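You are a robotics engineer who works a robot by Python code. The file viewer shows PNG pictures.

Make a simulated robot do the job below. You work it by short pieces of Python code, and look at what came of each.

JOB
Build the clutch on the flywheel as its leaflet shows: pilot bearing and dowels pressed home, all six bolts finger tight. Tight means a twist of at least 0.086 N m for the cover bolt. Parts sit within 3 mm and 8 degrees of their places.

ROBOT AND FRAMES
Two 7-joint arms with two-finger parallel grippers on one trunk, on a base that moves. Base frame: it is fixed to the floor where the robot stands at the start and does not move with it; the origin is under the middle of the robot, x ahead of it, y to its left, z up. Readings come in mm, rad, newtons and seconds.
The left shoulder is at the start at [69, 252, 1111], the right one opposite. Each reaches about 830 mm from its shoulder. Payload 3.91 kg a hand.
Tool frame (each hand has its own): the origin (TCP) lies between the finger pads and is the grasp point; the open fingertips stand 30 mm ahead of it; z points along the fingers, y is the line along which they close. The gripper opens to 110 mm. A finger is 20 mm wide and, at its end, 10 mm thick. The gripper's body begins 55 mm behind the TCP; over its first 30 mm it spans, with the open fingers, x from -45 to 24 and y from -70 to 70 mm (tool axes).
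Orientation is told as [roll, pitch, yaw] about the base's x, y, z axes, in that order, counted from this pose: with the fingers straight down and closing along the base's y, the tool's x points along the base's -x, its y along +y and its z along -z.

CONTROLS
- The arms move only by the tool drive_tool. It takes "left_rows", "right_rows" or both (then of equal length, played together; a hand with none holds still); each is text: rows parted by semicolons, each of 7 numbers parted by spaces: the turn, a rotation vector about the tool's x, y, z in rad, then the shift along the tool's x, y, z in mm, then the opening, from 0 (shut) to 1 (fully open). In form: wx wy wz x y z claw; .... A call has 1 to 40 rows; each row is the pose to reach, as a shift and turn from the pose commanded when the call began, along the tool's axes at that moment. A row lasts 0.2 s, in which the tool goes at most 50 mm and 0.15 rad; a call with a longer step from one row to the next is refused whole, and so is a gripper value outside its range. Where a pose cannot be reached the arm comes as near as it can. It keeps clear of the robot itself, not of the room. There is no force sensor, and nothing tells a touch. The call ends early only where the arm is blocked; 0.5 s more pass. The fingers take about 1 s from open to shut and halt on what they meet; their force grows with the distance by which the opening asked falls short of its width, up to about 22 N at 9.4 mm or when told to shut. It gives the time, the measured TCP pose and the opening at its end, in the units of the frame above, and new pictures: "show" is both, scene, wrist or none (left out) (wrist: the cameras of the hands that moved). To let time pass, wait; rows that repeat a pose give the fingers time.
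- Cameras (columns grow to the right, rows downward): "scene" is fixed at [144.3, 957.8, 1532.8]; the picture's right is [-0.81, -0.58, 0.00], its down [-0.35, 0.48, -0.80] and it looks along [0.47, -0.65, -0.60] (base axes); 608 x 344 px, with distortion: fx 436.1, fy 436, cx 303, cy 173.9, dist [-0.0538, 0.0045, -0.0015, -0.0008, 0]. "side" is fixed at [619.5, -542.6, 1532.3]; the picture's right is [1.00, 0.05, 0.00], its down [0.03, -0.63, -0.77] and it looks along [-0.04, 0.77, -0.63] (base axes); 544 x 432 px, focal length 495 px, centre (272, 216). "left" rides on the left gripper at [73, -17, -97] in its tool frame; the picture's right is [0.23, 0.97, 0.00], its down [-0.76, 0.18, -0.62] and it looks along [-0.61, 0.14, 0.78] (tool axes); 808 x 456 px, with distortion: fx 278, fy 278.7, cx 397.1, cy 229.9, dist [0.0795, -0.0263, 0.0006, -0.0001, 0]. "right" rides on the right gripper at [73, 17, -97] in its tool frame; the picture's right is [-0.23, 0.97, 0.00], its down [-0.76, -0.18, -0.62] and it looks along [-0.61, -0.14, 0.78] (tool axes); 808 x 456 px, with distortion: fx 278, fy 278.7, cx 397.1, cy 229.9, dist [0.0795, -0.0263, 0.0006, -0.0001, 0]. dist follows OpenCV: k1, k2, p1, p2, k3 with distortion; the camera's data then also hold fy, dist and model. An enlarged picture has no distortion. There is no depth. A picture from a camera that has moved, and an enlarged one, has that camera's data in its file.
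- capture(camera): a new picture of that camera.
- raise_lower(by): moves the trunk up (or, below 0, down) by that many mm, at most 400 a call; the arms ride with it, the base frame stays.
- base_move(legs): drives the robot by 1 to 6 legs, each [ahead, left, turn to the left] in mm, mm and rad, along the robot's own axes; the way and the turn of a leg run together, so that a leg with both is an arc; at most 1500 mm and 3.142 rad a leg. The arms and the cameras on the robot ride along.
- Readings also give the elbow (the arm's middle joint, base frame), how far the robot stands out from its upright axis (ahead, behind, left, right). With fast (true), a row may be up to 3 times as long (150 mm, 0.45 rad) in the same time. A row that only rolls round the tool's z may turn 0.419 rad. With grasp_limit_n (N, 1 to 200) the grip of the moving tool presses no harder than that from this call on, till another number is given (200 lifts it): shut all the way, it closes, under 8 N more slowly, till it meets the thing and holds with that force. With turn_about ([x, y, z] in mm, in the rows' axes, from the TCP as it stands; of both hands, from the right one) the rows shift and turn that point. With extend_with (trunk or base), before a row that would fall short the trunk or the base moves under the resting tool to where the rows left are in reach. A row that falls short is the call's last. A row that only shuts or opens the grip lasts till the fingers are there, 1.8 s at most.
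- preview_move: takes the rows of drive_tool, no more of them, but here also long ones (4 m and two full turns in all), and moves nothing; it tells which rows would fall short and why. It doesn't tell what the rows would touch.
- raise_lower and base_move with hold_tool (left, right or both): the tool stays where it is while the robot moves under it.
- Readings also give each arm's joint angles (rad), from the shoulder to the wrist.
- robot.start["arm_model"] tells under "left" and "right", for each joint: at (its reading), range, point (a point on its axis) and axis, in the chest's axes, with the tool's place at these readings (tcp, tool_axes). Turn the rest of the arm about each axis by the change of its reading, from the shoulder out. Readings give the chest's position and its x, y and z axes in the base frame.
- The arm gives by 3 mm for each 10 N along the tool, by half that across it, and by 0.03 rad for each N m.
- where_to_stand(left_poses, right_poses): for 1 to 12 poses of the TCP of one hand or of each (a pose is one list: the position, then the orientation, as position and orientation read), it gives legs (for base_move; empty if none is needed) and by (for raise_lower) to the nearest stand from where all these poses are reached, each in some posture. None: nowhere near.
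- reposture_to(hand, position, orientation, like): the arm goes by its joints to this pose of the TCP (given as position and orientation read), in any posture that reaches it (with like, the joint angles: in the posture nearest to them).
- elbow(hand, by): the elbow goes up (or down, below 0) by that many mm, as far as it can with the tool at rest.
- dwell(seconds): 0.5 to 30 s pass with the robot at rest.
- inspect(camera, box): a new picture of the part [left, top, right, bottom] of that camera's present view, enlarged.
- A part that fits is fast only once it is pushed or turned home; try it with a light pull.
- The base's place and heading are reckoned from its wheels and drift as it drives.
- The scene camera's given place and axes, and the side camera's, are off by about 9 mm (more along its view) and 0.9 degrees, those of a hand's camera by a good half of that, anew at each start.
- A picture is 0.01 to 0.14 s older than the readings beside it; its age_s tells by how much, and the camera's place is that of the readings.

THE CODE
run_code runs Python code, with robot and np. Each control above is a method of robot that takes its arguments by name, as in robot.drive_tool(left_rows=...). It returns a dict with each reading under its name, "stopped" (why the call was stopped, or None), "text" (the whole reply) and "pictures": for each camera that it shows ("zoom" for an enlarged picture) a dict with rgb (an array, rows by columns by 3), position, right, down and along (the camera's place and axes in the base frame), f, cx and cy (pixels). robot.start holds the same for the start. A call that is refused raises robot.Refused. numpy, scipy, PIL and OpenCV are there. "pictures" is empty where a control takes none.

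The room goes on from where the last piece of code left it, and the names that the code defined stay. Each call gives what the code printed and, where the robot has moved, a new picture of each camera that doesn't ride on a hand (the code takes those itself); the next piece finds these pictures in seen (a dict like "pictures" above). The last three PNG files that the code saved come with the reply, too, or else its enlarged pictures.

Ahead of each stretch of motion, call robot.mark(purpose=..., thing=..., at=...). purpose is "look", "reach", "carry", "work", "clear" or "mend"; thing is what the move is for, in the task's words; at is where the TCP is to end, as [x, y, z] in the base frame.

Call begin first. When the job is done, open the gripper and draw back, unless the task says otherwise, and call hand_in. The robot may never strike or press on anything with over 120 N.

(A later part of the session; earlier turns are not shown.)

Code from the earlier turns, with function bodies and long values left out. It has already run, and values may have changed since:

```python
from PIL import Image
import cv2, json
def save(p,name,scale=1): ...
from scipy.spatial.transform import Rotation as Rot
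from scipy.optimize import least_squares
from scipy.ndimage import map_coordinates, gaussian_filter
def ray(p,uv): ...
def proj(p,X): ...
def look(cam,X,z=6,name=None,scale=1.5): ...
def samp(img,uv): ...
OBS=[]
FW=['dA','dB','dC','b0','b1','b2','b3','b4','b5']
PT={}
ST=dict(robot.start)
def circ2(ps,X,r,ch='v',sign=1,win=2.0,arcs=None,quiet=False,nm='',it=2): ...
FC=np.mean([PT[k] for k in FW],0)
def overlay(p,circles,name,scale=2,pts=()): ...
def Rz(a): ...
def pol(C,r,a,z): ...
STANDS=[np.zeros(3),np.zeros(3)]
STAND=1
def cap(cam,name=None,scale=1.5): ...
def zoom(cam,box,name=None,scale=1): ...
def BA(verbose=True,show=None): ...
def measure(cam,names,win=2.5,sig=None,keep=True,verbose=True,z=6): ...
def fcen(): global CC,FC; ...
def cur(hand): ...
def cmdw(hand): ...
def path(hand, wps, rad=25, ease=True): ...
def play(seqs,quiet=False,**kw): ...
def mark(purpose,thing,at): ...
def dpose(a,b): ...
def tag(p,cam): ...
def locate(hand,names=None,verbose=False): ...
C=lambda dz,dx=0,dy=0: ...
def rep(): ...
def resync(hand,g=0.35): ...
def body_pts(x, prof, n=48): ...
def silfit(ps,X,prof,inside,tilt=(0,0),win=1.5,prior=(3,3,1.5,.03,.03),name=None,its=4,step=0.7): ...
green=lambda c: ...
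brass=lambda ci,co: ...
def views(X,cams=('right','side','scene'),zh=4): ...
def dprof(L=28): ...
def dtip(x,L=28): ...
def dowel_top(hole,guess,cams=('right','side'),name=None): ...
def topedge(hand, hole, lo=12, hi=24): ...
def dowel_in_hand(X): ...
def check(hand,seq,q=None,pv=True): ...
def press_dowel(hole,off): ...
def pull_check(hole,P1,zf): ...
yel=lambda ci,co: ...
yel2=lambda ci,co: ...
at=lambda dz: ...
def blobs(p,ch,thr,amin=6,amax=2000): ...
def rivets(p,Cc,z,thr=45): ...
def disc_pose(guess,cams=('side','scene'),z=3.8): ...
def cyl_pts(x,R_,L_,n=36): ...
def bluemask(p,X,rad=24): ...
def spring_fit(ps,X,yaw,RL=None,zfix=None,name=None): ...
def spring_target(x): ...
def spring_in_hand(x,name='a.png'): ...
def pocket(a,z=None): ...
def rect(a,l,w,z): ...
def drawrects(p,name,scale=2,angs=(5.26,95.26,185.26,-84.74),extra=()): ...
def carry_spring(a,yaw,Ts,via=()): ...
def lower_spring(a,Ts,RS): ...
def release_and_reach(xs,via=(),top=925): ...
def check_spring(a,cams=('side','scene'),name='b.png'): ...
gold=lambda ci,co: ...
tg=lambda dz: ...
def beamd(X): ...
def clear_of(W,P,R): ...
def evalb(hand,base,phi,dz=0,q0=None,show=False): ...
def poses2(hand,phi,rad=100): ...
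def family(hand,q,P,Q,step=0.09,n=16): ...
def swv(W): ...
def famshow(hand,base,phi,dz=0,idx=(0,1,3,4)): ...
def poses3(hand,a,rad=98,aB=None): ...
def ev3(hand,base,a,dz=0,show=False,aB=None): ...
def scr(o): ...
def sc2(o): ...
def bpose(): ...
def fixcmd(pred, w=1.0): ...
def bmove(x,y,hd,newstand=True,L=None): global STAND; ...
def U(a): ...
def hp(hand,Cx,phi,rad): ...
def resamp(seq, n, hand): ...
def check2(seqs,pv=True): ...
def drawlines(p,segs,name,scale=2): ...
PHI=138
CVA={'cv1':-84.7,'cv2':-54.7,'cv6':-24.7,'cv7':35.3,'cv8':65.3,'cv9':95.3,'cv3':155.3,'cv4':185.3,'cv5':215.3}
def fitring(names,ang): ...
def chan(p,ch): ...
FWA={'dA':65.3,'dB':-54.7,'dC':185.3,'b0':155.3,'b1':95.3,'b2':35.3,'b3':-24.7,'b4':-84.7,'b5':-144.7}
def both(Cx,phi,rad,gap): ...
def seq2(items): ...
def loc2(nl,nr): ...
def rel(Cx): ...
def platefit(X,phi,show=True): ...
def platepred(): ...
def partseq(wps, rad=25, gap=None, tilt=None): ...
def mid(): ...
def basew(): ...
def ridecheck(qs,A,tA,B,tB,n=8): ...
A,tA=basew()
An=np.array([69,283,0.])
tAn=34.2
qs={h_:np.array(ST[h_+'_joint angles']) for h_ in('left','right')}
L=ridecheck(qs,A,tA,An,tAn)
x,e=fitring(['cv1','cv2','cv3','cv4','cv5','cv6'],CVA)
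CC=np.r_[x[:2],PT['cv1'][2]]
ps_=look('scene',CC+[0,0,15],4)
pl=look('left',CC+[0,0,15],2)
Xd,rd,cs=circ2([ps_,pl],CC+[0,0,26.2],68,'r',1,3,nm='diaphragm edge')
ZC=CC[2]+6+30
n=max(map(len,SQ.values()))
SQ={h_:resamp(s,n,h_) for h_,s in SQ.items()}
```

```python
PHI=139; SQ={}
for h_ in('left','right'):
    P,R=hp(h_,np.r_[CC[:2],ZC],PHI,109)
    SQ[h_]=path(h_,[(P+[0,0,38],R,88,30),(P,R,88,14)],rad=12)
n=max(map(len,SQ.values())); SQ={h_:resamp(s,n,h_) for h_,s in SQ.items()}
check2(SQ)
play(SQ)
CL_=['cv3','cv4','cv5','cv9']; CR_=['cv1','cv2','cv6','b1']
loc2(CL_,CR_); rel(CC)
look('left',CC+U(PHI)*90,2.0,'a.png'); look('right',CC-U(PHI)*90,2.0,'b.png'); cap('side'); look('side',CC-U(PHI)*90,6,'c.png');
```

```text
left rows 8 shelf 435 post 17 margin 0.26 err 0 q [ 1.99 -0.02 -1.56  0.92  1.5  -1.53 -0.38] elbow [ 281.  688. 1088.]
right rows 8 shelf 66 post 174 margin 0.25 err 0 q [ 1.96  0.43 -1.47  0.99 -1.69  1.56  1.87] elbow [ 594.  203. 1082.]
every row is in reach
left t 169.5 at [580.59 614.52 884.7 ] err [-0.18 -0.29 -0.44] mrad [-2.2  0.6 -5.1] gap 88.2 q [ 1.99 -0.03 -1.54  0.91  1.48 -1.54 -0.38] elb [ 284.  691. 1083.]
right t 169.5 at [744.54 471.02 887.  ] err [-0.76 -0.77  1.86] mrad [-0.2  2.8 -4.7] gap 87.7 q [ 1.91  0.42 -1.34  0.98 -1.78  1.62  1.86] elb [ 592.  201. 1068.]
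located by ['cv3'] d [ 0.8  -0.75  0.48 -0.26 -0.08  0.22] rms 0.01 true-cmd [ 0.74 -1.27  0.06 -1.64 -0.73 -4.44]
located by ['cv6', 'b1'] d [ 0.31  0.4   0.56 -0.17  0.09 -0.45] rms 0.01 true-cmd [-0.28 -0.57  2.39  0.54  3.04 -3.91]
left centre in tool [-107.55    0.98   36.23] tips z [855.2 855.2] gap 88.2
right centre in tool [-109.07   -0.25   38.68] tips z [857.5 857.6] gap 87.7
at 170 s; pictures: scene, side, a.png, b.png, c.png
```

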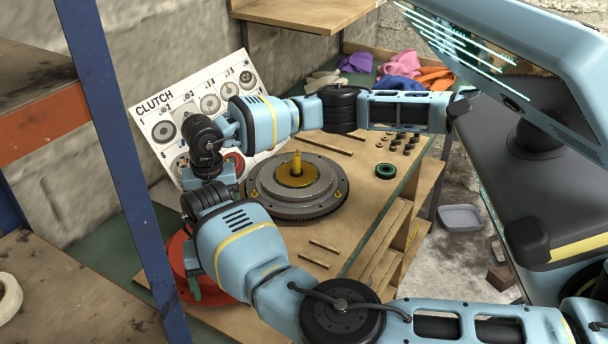

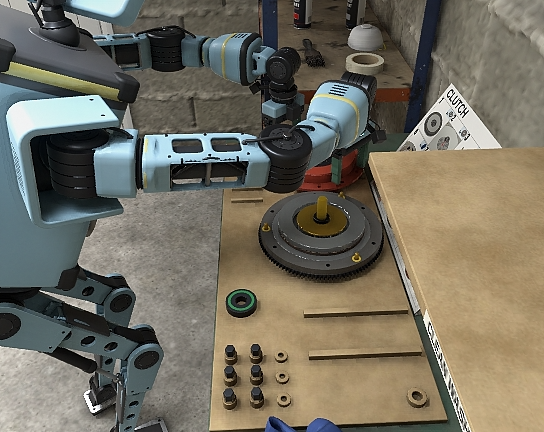

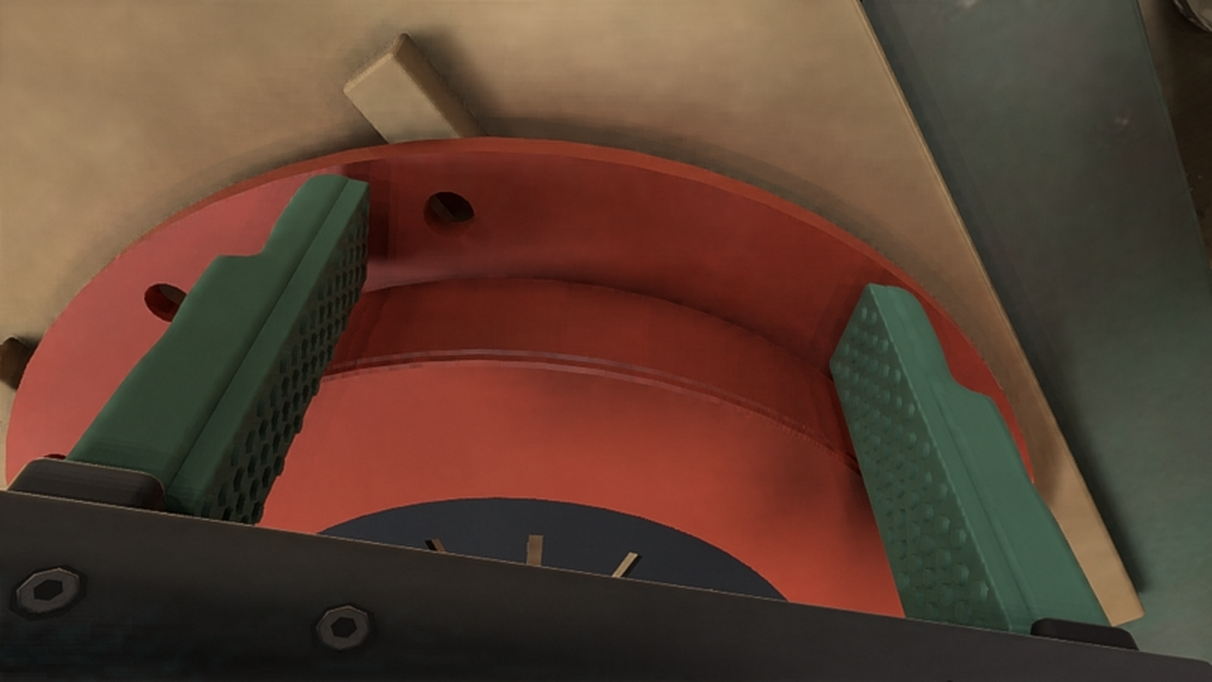

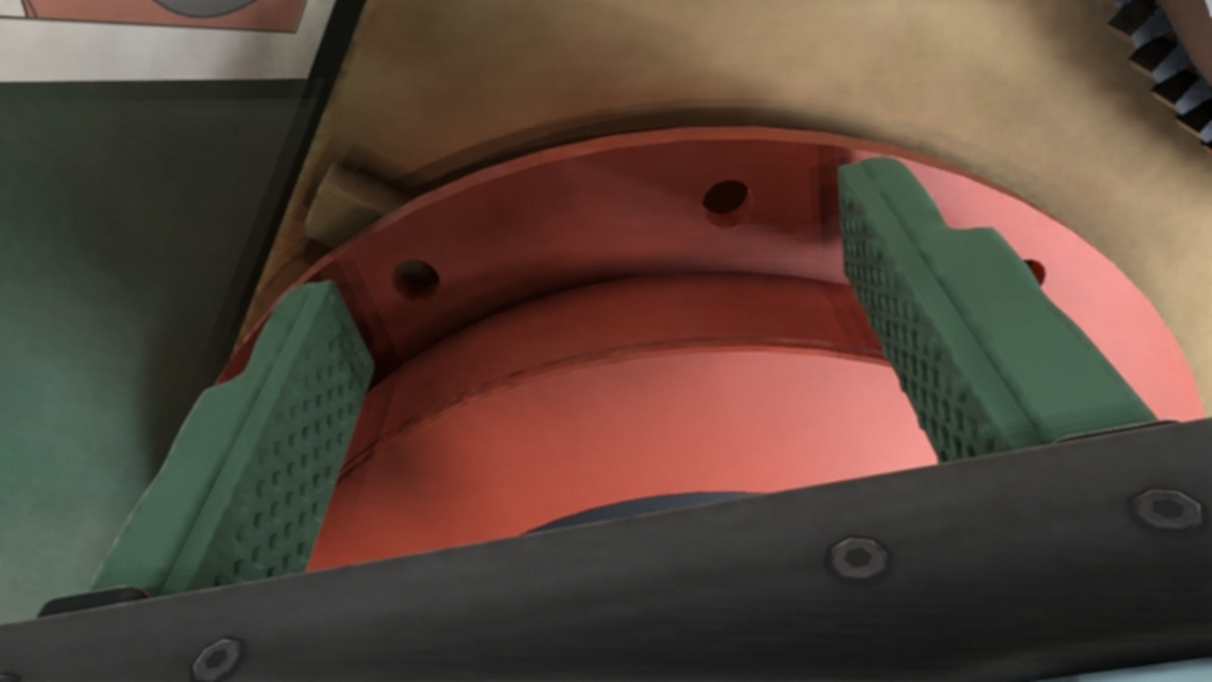

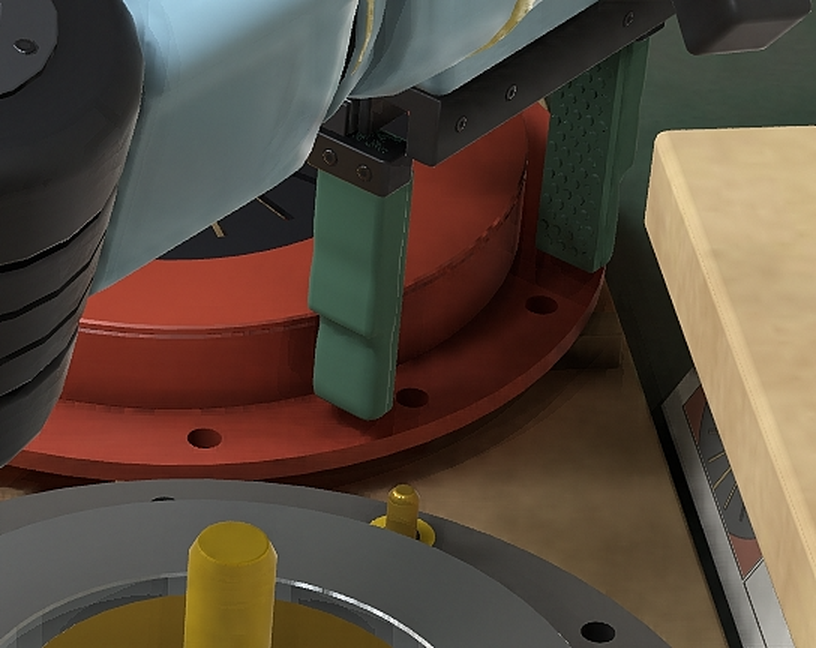

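```python
for h_ in('left','right'): resync(h_,0.5)
RS=96.3
SQ=seq2([both(np.r_[CC[:2],ZC+0.8],PHI,r_,g_) for r_,g_ in((104.5,88),(101,88),(98,84),(RS,76))])
play(SQ)
mark('carry','cover',C(41.5)-U(PHI)*104)
SQ=seq2([both(np.r_[CC[:2],ZC+0.8+dz],PHI,RS,76) for dz in(3,8,13,17)])
play(SQ)
cap('left'); cap('right'); cap('side'); cap('scene')
look('left',CC+U(PHI)*90,2.0,'a.png'); look('right',CC-U(PHI)*90,2.0,'b.png'); look('side',CC-U(PHI)*90,6,'c.png');
```

```text
left t 171.0 at [584.8  613.45 884.7 ] err [-5.5   7.01 -1.24] mrad [ 3.5 11.6 -0.1] gap 80.5 q [ 1.99 -0.06 -1.54  0.85  1.48 -1.56 -0.41] elb [ 291.  677. 1084.]
right t 171.0 at [742.71 474.8  885.9 ] err [ 6.97 -5.37 -0.04] mrad [ -7.2  -9.6 -10.7] gap 78.5 q [ 1.91  0.41 -1.35  0.99 -1.8   1.62  1.88] elb [ 590.  208. 1065.]
left t 172.3 at [586.89 614.07 899.  ] err [-3.4   7.61 -3.94] mrad [ 4.8 14.5 -5.1] gap 79.8 q [ 2.01 -0.06 -1.52  0.85  1.49 -1.58 -0.41] elb [ 291.  678. 1093.]
right t 172.3 at [743.41 475.31 898.5 ] err [ 7.67 -4.87 -4.44] mrad [-15.1  -9.3 -17.7] gap 78.2 q [ 1.93  0.41 -1.34  0.99 -1.79  1.65  1.9 ] elb [ 594.  208. 1072.]
at 172 s; pictures: scene, side, a.png, b.png, c.png
```

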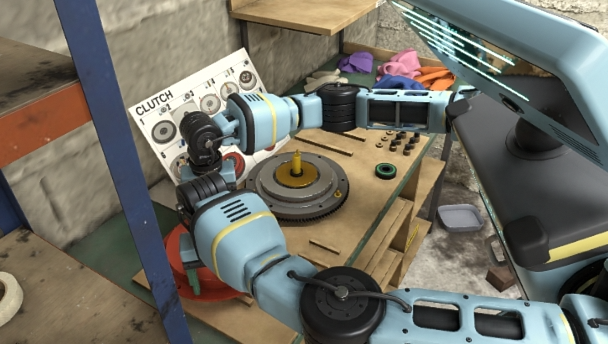

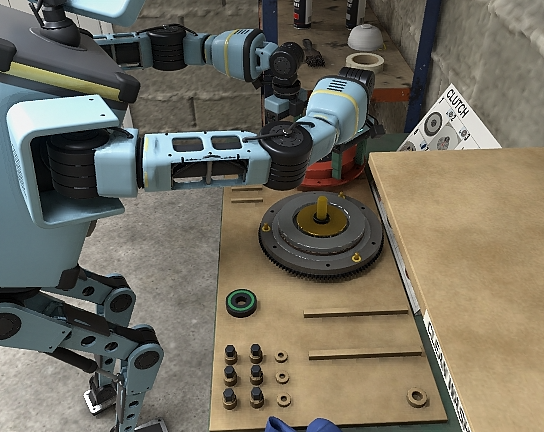

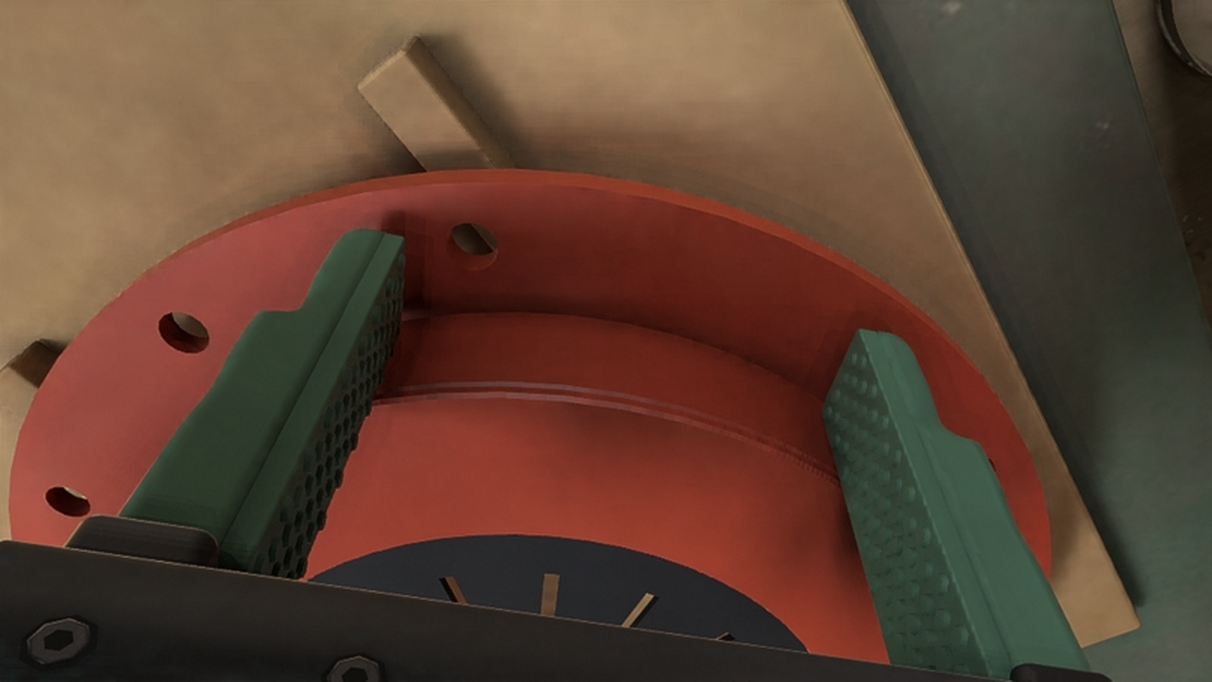

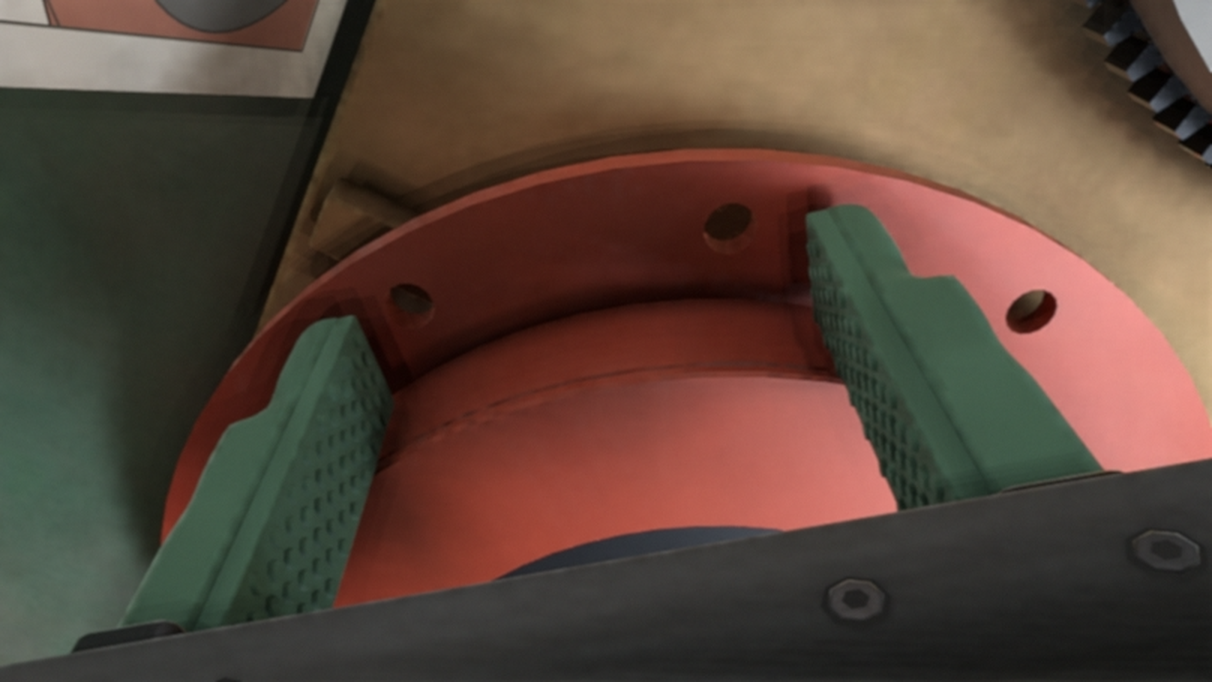

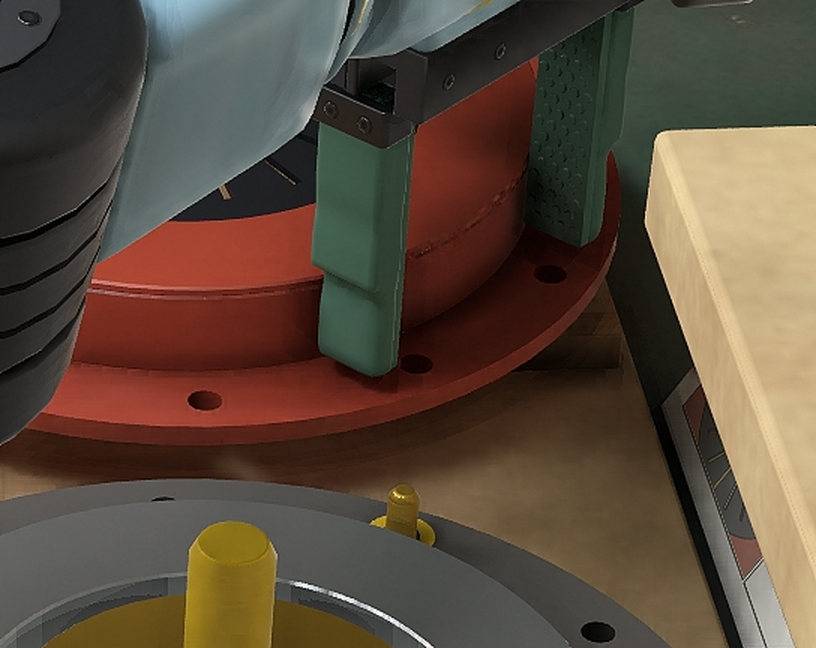

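```python
CVR=115.85
CVL={n:U(a)*CVR for n,a in CVA.items()}
def circle3(c,r,a0=0,a1=360,n=36):
    t=np.radians(np.linspace(a0,a1,n,endpoint=False)); d=np.c_[np.cos(t),np.sin(t),0*t]; return np.array(c)+r*d,d
def edgefind(p,img,X,Nn,win,ns=41):
    s=np.linspace(-win,win,ns); P=X[:,None,:]+s[None,:,None]*Nn[:,None,:]
    uv=proj(p,P.reshape(-1,3)); V=np.stack([samp(im,uv) for im in img],-1).reshape(len(X),ns,-1)
    g=np.linalg.norm(np.gradient(V,axis=1),axis=2); ok=~np.isnan(g).any(1); g=np.nan_to_num(g)
    i=g.argmax(1); gm=g.max(1); ok&=(i>1)&(i<ns-2)
    w=np.clip(g-0.6*gm[:,None],0,None)*(abs(np.arange(ns)[None]-i[:,None])<ns//4); off=(w*s).sum(1)/np.maximum(w.sum(1),1e-9)
    return off,gm/(s[1]-s[0]),ok
def modelfit(items,T,wins=(2.0,1.0,0.6),prior=(3,3,3,.02,.02,.02),gmin=8,verbose=True):
    # items: (picture, points, normals in the part's frame, weight); T=(centre,R)
    imgs={id(it[0]):[gaussian_filter(np.sqrt(it[0]['rgb'][...,k].astype(float))*16,0.8) for k in range(3)] for it in items}
    x=np.zeros(6); pose=lambda x:(T[0]+x[:3],Rot.from_rotvec(x[3:]).as_matrix()@T[1])
    for win in wins:
        c,R=pose(x); ob=[]
        for p,X,Nn,w in items:
            off,g,ok=edgefind(p,imgs[id(p)],X@R.T+c,Nn@R.T,win); ok&=g>gmin
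            if ok.sum()==0: ob.append(None); continue
            cc,d=ray(p,proj(p,(X@R.T+c+off[:,None]*(Nn@R.T))[ok])); ob.append((X[ok],Nn[ok],cc,d,w))
        def res(x,raw=False):
            c,R=pose(x); out=[]
            for o in ob:
                if o is None: out.append(np.zeros(0)); continue
                X,Nn,cc,d,w=o; cl=(cc-c)@R; dl=d@R; E=cl+dl*((X[:,2]-cl[2])/dl[:,2])[:,None]; e=((E-X)*Nn).sum(1)
                out.append(e if raw else e*w/0.1)
            return out if raw else np.concatenate(out+[x/np.array(prior)])
        x=least_squares(res,x,loss='cauchy',x_scale=np.array(prior)).x
    if verbose: print('fit',[(len(e),round(float(np.median(e)),2),round(float(np.median(abs(e))),2)) if len(e) else None for e in res(x,True)])
    return pose(x)
def coverpics(T,which):
    c,R=T; items=[]
    for cam,names in which.items():
        cap(cam)
        for n in names:
            if n=='dia':
                a=PHI+(0 if cam=='left' else 180); p=look(cam,c+R@(U(a)*60+[0,0,26.8]),3)
                items.append((p,*circle3([0,0,26.85],70.3,a-30,a+30,40),1))
            else:
                p=look(cam,c+R@CVL[n],6); items.append((p,*circle3(CVL[n],4.55),1))
    return items
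def showpose(T,C0_):
    w=Rot.from_matrix(T[1]).as_rotvec(); print('centre',T[0]-C0_,'tilt mrad',w[:2]*1e3,'yaw deg %.2f'%np.degrees(w[2]))
T0=((cur('left')[0]+cur('right')[0])/2-[0,0,36.8],Rz(0))
items=coverpics(T0,{'left':['cv3','cv4','cv5','dia'],'right':['cv1','cv2','cv6','dia']})
TL=modelfit(items[:4],T0,wins=(2.5,1.5,0.7)); TR=modelfit(items[4:],T0,wins=(2.5,1.5,0.7)); showpose(TL,CC); showpose(TR,CC)
def drawitems(items,Ts,name):
    ims=[]
    for (p,X,Nn,w),T in zip(items,Ts):
        im=p['rgb'].copy(); uv=proj(p,X@T[1].T+T[0])-.5
        for u in uv: cv2.circle(im,(int(u[0]*16),int(u[1]*16)),16,(0,255,255),-1,cv2.LINE_AA,4)
        m=np.clip(uv.mean(0),[150,150],[im.shape[1]-150,im.shape[0]-150]).astype(int); ims.append(im[m[1]-150:m[1]+150,m[0]-150:m[0]+150])
    while len(ims)%4: ims.append(ims[0]*0)
    Image.fromarray(np.vstack([np.hstack(ims[i:i+4]) for i in range(0,len(ims),4)])).save(name)
drawitems(items,[TL]*4+[TR]*4,'a.png')
```

```text
fit [(34, 0.08, 0.09), (36, 0.05, 0.05), (35, 0.04, 0.05), (40, -0.0, 0.02)]
fit [(36, 0.01, 0.02), (36, 0.07, 0.08), (35, 0.06, 0.07), (36, 0.01, 0.03)]
centre [ 2.    1.43 11.78] tilt mrad [0.36 6.02] yaw deg -1.37
centre [ 2.11  2.27 13.27] tilt mrad [ 2.8  10.72] yaw deg -1.27
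at 172 s; pictures: a.png
```

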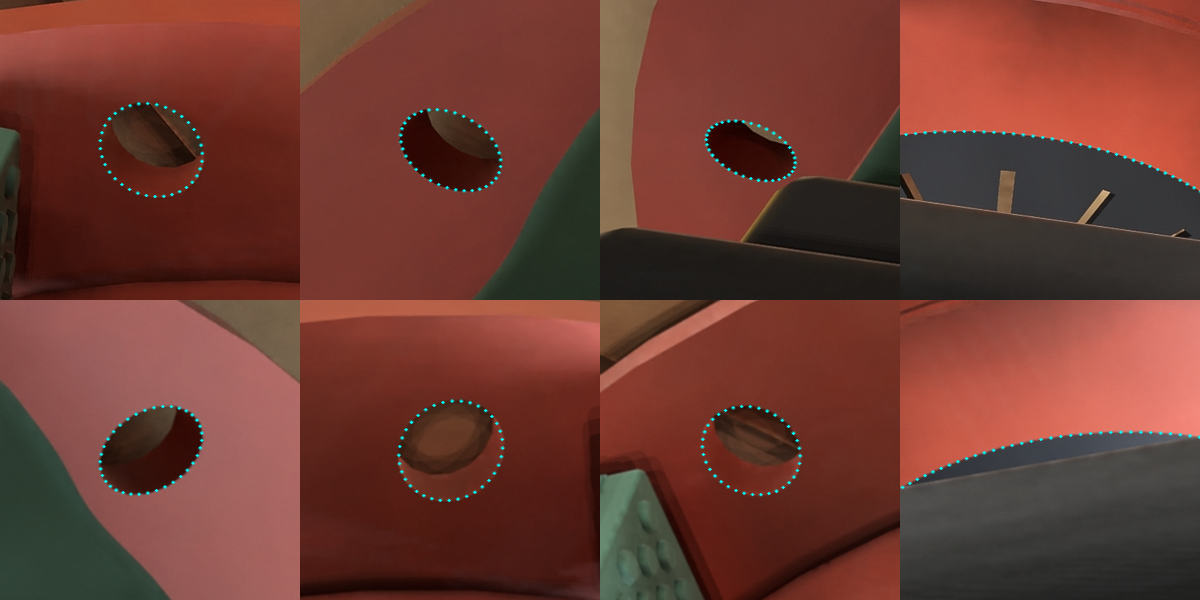

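```python
def inhand(hand,T): P,R=cur(hand); return R.T@(T[0]-P),R.T@T[1]
def fromhand(hand): P,R=cur(hand); return P+R@GH[hand][0],R@GH[hand][1]
GH={'left':inhand('left',TL),'right':inhand('right',TR)}; print(GH['left'][0],GH['right'][0])
A,tA=basew(); print(A,tA)
B=np.array([82,362,0.]); tB=10.5
Yc=(TL[0]+TR[0])/2; off=mid()-Yc; dl=tA-tB+1.3
Mt=A+Rz(tA-tB)@(np.r_[FC[:2],0]-B); Mt[:2]+=(Rz(dl)@off)[:2]; Mt[2]=955.5+off[2]; print(Mt,off,dl)
M0=mid()
SQ=partseq([(M0+[-2,-14,30],dl*0.15,16),(Mt,dl,20)],rad=20)
qs=check2(SQ)
L=ridecheck(qs,A,tA,B,tB); print(L)
print(np.array([np.r_[(a[0]+b[0])/2-off] for a,b in zip(SQ['left'],SQ['right'])]).round(0))
```

```text
[-104.87    0.24   35.74] [-105.23    0.13   33.71]
[ 69.48 284.07  -0.  ] 34.54077961933804
[649.13 428.5  996.78] [-2.06 -1.85 41.28] 25.34077961933804
left rows 10 shelf 366 post 27 margin 0.18 err 0 q [ 2.2  -0.22 -1.5   1.08  1.66 -1.67  0.43] elbow [ 304.  629. 1154.]
right rows 10 shelf 71 post 170 margin 0.30 err 0 q [ 2.19  0.65 -1.53  1.25 -1.52  1.7   1.48] elbow [ 604.  129. 1145.]
every row is in reach
left [(366, 130), (347, 127), (329, 120), (311, 113), (293, 110), (277, 102), (261, 97), (244, 95)] end [596. 319. 997.]
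right [(71, 267), (70, 293), (62, 320), (60, 348), (56, 377), (48, 406), (36, 435), (24, 464)] end [744. 196. 997.]
[41.72234554573435, 67.68581445705122, -0.41959075910379784]
[[665. 542. 868.]
 [664. 536. 881.]
 [663. 527. 893.]
 [661. 513. 903.]
 [659. 498. 913.]
 [657. 483. 922.]
 [656. 468. 932.]
 [654. 453. 941.]
 [652. 438. 951.]
 [651. 430. 956.]]
at 172 s; pictures: scene, side
```

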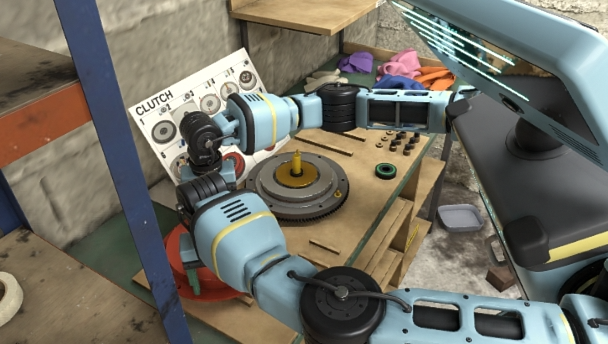

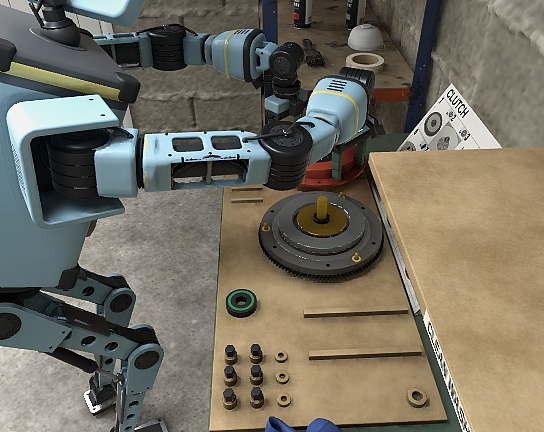

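```python
play(SQ)
CVW={'left':['cv3','cv4','cv5','dia'],'right':['cv1','cv2','cv6','dia']}
def covermeas(name='a.png'):
    Ts={}; its=[]
    for h_ in('left','right'):
        T=fromhand(h_); it=coverpics(T,{h_:CVW[h_]}); Ts[h_]=modelfit(it,T,wins=(1.2,0.7,0.6),prior=(1,1,1,.01,.01,.01)); its+=it
        g=inhand(h_,Ts[h_]); print(h_,'slip',dpose(g,GH[h_])); GH[h_]=g; showpose(Ts[h_],FC)
    if name: drawitems(its,[Ts['left']]*len(CVW['left'])+[Ts['right']]*len(CVW['right']),name)
    return Ts
locate('left',['dC','b5','b0']); locate('right',['b2','b1','dA','b3','b0'])
Ts=covermeas()
```

```text
left t 174.8 at [550.64 457.6  992.3 ] err [-5.75  3.14 -4.48] mrad [ 5.8 20.2 -1.4] gap 78.5 q [ 2.15 -0.21 -1.43  1.1   1.58 -1.74  0.44] elb [ 307.  633. 1137.]
right t 174.8 at [751.57 398.27 990.1 ] err [ 9.68 -4.32 -6.68] mrad [ -3.8 -19.7 -23. ] gap 78.2 q [ 2.05  0.64 -1.29  1.23 -1.71  1.81  1.48] elb [ 606.  133. 1114.]
located by ['dC', 'b5', 'b0'] d [ 0.2  -0.11 -0.1   1.3  -0.21 -1.  ] rms 0.02 true-cmd [-5.72  2.73 -4.75  7.04 21.65 -3.3 ]
located by ['b2'] d [ 0.31 -0.83  0.01 -0.66 -0.37  0.13] rms 0.01 true-cmd [  9.52  -4.76  -7.03  -4.08 -19.61 -23.64]
fit [(35, 0.08, 0.08), (36, 0.06, 0.06), (35, 0.06, 0.06), (40, 0.01, 0.04)]
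left slip [-0.45 -0.02 -0.79  0.07 -9.07  8.54]
centre [-20.94 169.27  89.57] tilt mrad [3.69 2.34] yaw deg 23.67
fit [(36, 0.05, 0.05), (36, 0.07, 0.08), (36, 0.13, 0.13), (34, 0.01, 0.04)]
right slip [ 0.09 -0.2  -0.31  2.91 -2.55  2.41]
centre [-20.69 168.78  89.14] tilt mrad [8.08 5.25] yaw deg 23.67
at 175 s; pictures: scene, side, a.png
```

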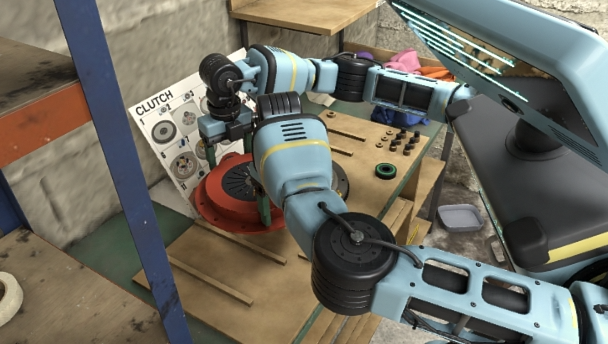

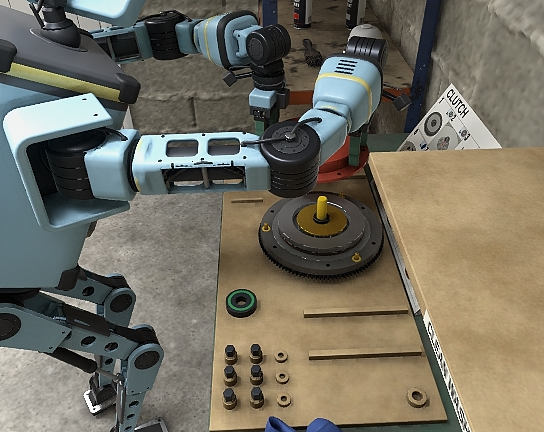

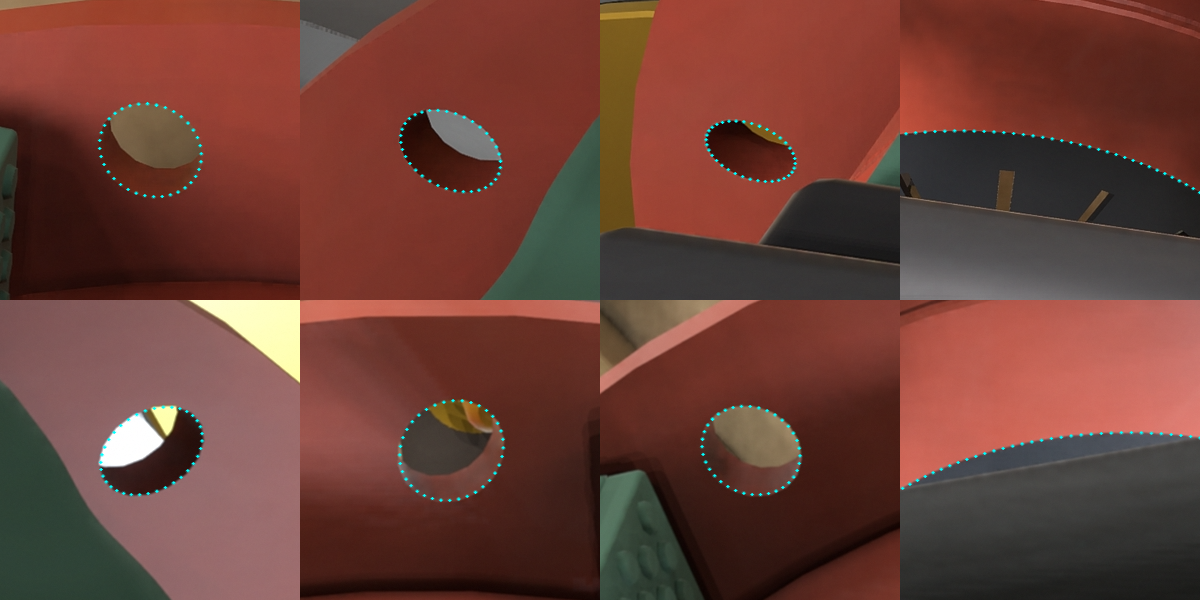

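```python
Yc=(Ts['left'][0]+Ts['right'][0])/2
A,tA=basew(); tB=tA-23.7; Bn=np.r_[FC[:2],0]-Rz(tB-tA)@(np.r_[Yc[:2],0]-A); print(A,tA,Bn,tB)
qs={h_:np.array(ST[h_+'_joint angles']) for h_ in('left','right')}
L=ridecheck(qs,A,tA,Bn,tB); print(L)
r=bmove(0,0,0,L=L)
cap('left','a.png'); cap('right','b.png');
mL=measure('left',['dA','dC','b0','b1','b5'],win=3,keep=False)
mR=measure('right',['dB','b3','b4','b2'],win=3,keep=False)
```

```text
[ 71.19 281.88   0.  ] 34.544811314928666 [ 81.94 358.45   0.  ] 10.844811314928666
left [(370, 128), (351, 125), (333, 117), (316, 111), (299, 108), (282, 100), (266, 95), (247, 93)] end [592. 325. 992.]
right [(79, 268), (77, 295), (69, 323), (65, 351), (59, 380), (48, 409), (34, 438), (21, 467)] end [752. 190. 991.]
[39.73741634292209, 66.97696365778556, -0.41364303272265607]
cmd fix [ 2.2  -4.89 -1.22]
left at [592.9 328.9 991.2] err [-4.26  4.37 -5.58 14.41 20.53 -2.14] gap 78.5 q [ 2.15 -0.21 -1.43  1.1   1.58 -1.74  0.44]
right at [753.  194.8 990.1] err [  7.4   -7.01  -6.68 -16.4  -16.25 -24.78] gap 78.2 q [ 2.05  0.64 -1.29  1.23 -1.71  1.81  1.47]
leg [39.74 66.98 -0.41] base [83.9, 367.1, 0.189] t 180.2 chest [137.4, 377.6, 1119.9] None
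  left dA d [1.3  0.01] r 7.06 mad 0.26 good 0.56 REJ
  left dC d [0.62 0.43] r 6.45 mad 0.31 good 0.40 REJ
  left b0 d [0.52 3.11] r 4.21 mad 0.02 good 1.00 
  left b1 d [0.2 2.2] r 5.55 mad 0.24 good 0.43 REJ
  left b5 d [0.85 0.1 ] r 4.20 mad 0.31 good 0.51 REJ
  right dB d [-0.03  4.14] r 6.33 mad 0.13 good 0.64 REJ
  right b3 d [ 0.06 -0.08] r 4.23 mad 0.31 good 0.50 REJ
  right b4 d [0.88 2.07] r 3.88 mad 0.18 good 0.53 REJ
  right b2 d [-1.15  0.84] r 3.54 mad 0.22 good 0.49 REJ
at 180 s; pictures: scene, side, a.png, b.png
```

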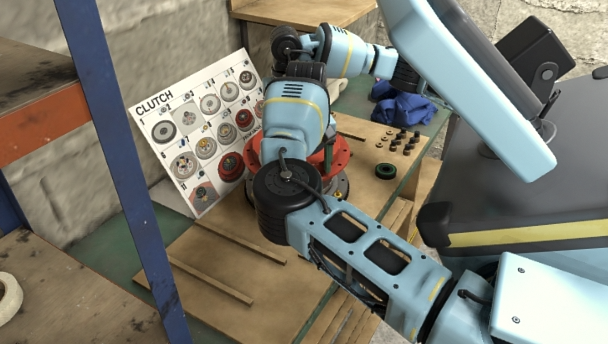

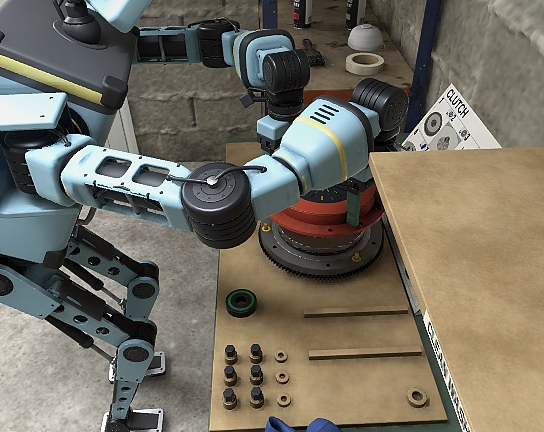

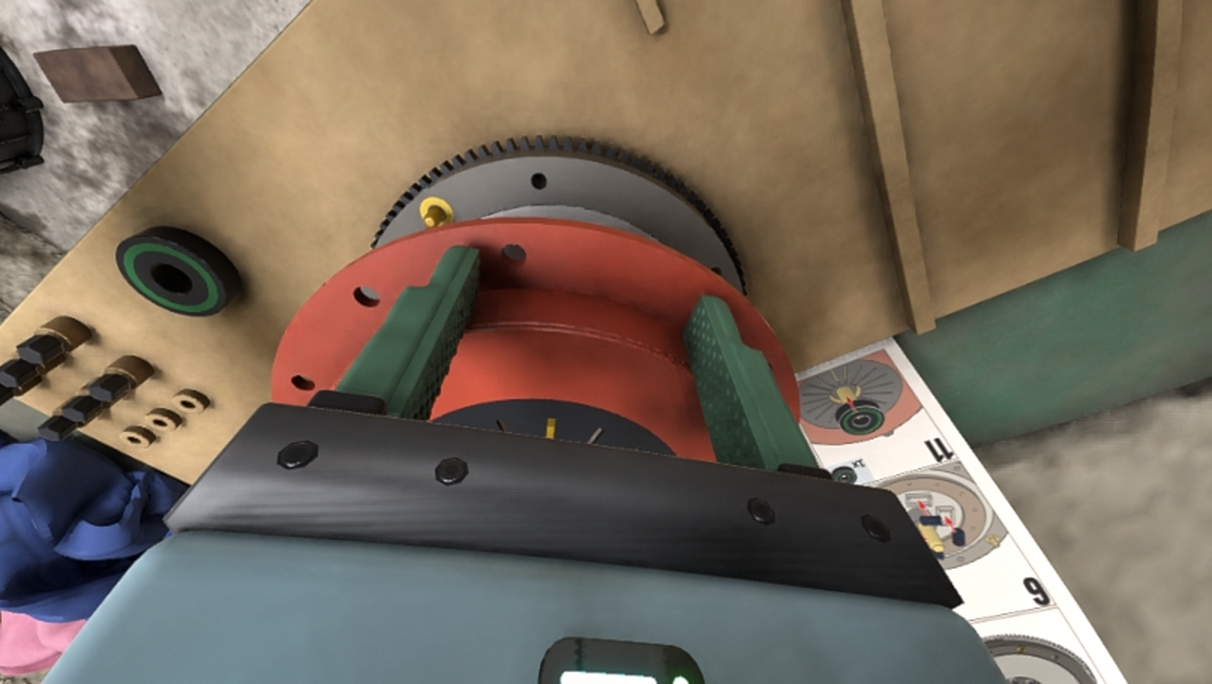

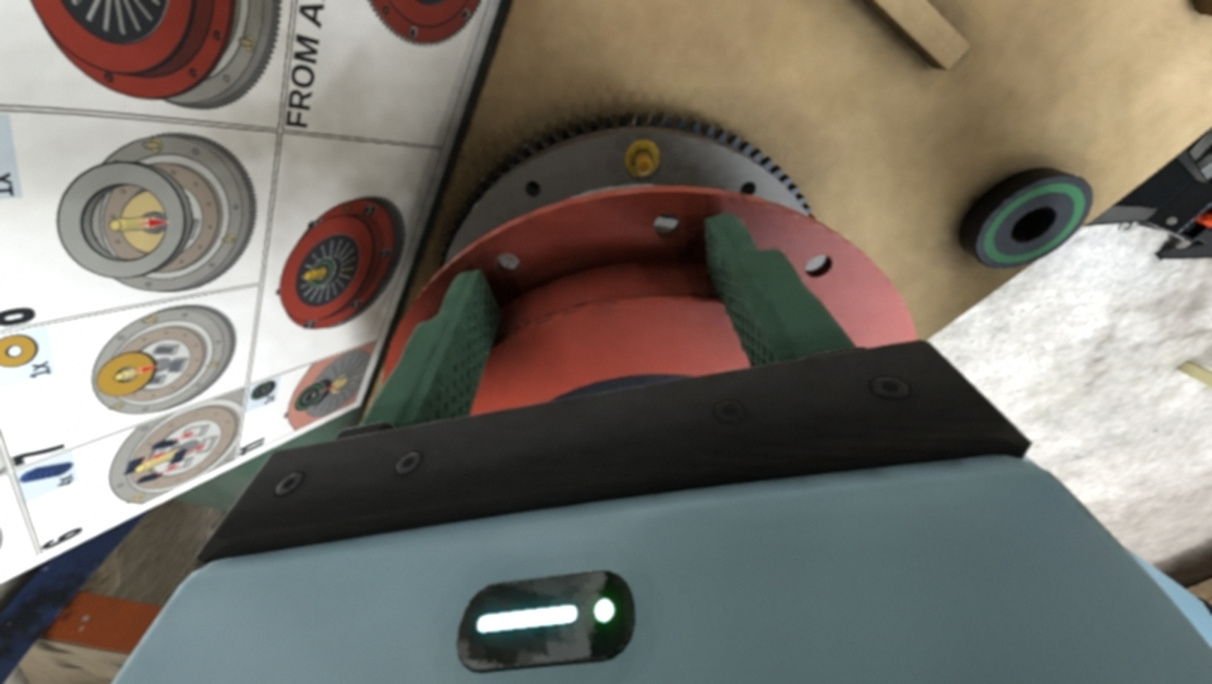

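```python
STANDS[STAND]=STANDS[STAND]+[-0.5,-3.1,0]
cap('left'); cap('right'); cap('side'); cap('scene')
mL=measure('left',['dC','b0','rel'],win=2.5,keep=True)
mR=measure('right',['dB','b3','b4','rel'],win=2.5,keep=True)
measure('side',['rel'],keep=False); measure('scene',['rel'],keep=False)
print([(o[1]['cam'],o[1].get('shot')) for o in OBS if o[0]=='rel'])
BA(show=['rel']); print(fcen())
Ts=covermeas()
```

```text
left dC d [0.45 0.01] r 8.77 mad 0.02 good 0.68 REJ
  left b0 d [0.01 0.06] r 4.21 mad 0.02 good 1.00 
  left rel d [ 1.63 -0.03] r 24.24 mad 0.03 good 1.00 
  right dB d [1.93 1.74] r 8.74 mad 0.02 good 1.00 
  right b3 d [1.59 2.02] r 4.17 mad 0.02 good 1.00 
  right b4 d [2.12 1.31] r 4.14 mad 0.02 good 0.72 
  right rel d [2.73 0.16] r 24.26 mad 0.03 good 1.00 
  side rel d [-0.05  0.04] r 24.29 mad 0.04 good 1.00 
  scene rel d [0.01 0.16] r 24.31 mad 0.03 good 0.99 
[('scene', None), ('side', None), ('right', ('right', 8.8)), ('right', ('right', 12.7)), ('left', ('left', 180.2)), ('right', ('right', 180.2))]
scene [ 7.24 -6.26  5.  ] [-0.3  -0.77  0.06] rms 0.11
side [-1.55 -3.75 -7.06] [ 0.59 -0.28  0.7 ] rms 0.21
left [ 2.76 -4.02 -7.57] [-0.32 -0.02  0.32] 
right [-0.52  5.41 -4.94] [-0.3   0.07  0.32] 
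stands [array([ 0.72, -0.65,  5.04]), array([0.27, 0.76, 7.2 ]), array([-0.36, -0.57,  5.28]), array([-0.57,  0.86,  7.29]), array([-1.89, -3.21, -0.19])]
('left', 0.0) [-0.02  0.11 -0.28 -0.62 -0.77 -0.27] rms 0.22
('left', 136.2) [-0.74  0.33 -0.66  0.29  0.48 -1.16] rms 0.03
('left', 161.1) [-0.14 -0.06 -0.12 -0.11  1.05 -0.53] rms 0.04
('left', 167.5) [ 0.74 -0.05 -0.18  0.63 -0.98  0.75] rms 0.02
('left', 180.2) [ 0.33  0.18  0.11 -0.22 -0.38  0.68] rms 0.01
('right', 0.0) [ 0.06 -0.04 -0.09  0.24 -0.21 -0.56] rms 0.16
('right', 8.8) [-0.23  0.17  0.04  0.62 -0.84 -0.96] rms 0.03
('right', 12.7) [ 0.22  0.47 -0.23  0.52  0.26 -0.98] rms 0.05
('right', 14.7) [ 0.13 -0.58 -0.3  -0.2  -0.18 -0.03] rms 0.02
('right', 17.4) [-0.56 -0.41  0.29 -0.02  0.38 -0.01] rms 0.01
('right', 26.3) [ 0.45  0.36  1.12  0.08 -0.24  0.14] rms 0.01
('right', 133.4) [ 0.07  0.45  0.52  0.12 -0.62 -0.81] rms 0.10
('right', 136.2) [ 0.67 -0.78 -0.24 -0.35 -0.88  1.69] rms 0.02
('right', 161.1) [ 0.14  0.06 -0.06  0.12 -0.67  0.27] rms 0.01
('right', 167.5) [-0.74  0.05  0.02 -0.11  1.1   0.31] rms 0.02
('right', 180.2) [-0.33 -0.19 -0.   -0.16  0.18  0.12] rms 0.01
rel [521.35  64.69 847.17] sd [0.45 0.47 0.25] err [0.09 0.04 0.03 0.02 0.02 0.01]
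[672.23 259.75 865.09]
fit [(36, 0.06, 0.08), (36, 0.06, 0.06), (35, 0.05, 0.05), (40, 0.01, 0.04)]
left slip [-0.25  0.01 -0.24  0.81 -4.17  0.1 ]
centre [-0.52 -0.69 88.71] tilt mrad [-0.09  1.59] yaw deg -0.22
fit [(36, 0.03, 0.03), (35, 0.09, 0.09), (36, 0.1, 0.1), (36, 0.02, 0.04)]
right slip [ 0.06  0.12 -0.05 -1.14 -0.61 -2.11]
centre [-0.58 -0.23 89.36] tilt mrad [5.05 4.67] yaw deg -0.16
at 180 s; pictures: a.png
```

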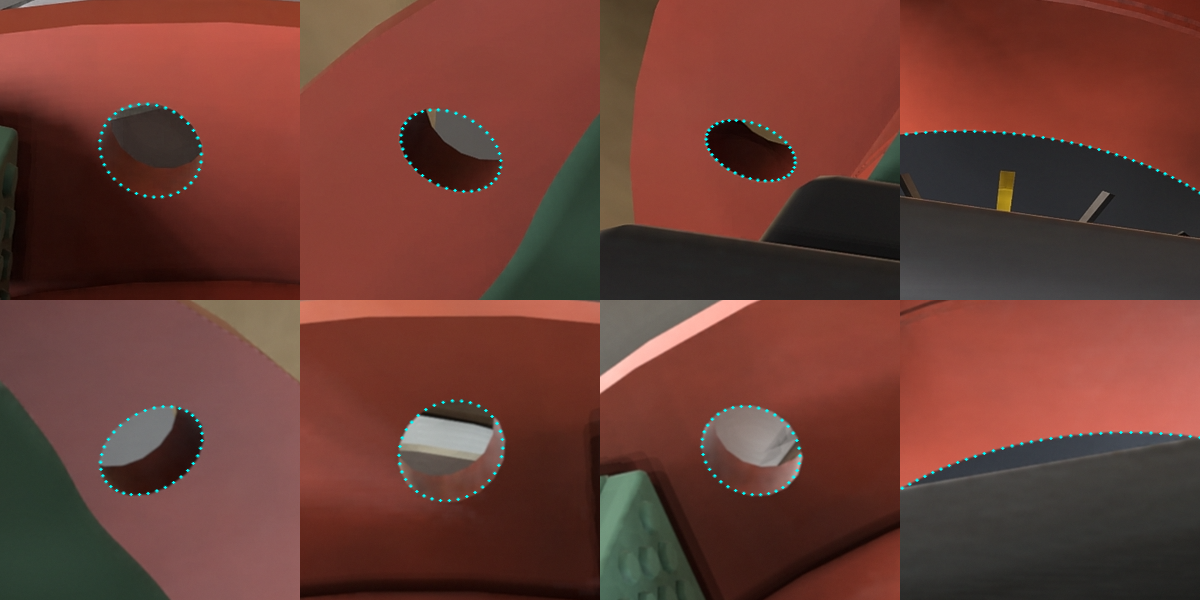

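```python
for cam,a,w in(('left',PHI,35),('right',PHI+180,28)):
    p=look(cam,pol(FC,124,a,FC[2]),2.6); 
    off,g,ok=edgefind(p,[gaussian_filter(np.sqrt(p['rgb'][...,k].astype(float))*16,0.8) for k in range(3)],*circle3(FC,126.5,a-w,a+w,30),2.5); print(cam,(126.5+off[ok]).round(1))
    save(p,'a.png' if cam=='left' else 'b.png',1.5)
M0=mid(); Mt=M0+[0.5,0.45,-67]
SQ=partseq([(M0+[0.5,0.45,-20],0.19,14),(Mt,0.19,14)])
check2(SQ); play(SQ)
cap('left','c.png'); cap('right','d.png'); cap('side'); look('side',C(15,30,-90),6,'e.png',2);
```

```text
left [128.1 128.3 128.7 127.7 127.8 127.7 127.7 127.7 127.7 127.8 127.7 127.8 127.7 127.7 127.7 127.7 127.8 127.7 127.7 127.7 127.7 127.8 127.7 127.8
 127.7 127.7 127.8 127.7]
right [127.8 127.8 127.7 127.7 127.9 128.  124.3 124.6 127.6 127.8 127.6 127.8 127.8 127.8 127.7 127.9 127.8 127.7 127.9 127.9]
left rows 6 shelf 246 post 89 margin 0.18 err 0 q [ 2.09 -0.21 -1.56  1.11  1.58 -1.58  0.45] elbow [ 439.  587. 1115.]
right rows 6 shelf 26 post 448 margin 0.23 err 0 q [ 2.05  0.67 -1.49  1.28 -1.61  1.63  1.48] elbow [ 507.    2. 1104.]
every row is in reach
left t 181.9 at [590.23 327.   924.8 ] err [-5.36  5.46 -4.98] mrad [14.3 20.6  1.5] gap 78.5 q [ 2.03 -0.2  -1.49  1.13  1.5  -1.66  0.45] elb [ 439.  594. 1098.]
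right t 181.9 at [749.9  191.47 924.4 ] err [ 5.5  -7.81 -5.38] mrad [-15.3 -19.8 -20.1] gap 78.2 q [ 1.94  0.65 -1.32  1.26 -1.75  1.7   1.48] elb [ 509.    5. 1080.]
at 182 s; pictures: scene, side, c.png, d.png, e.png
```

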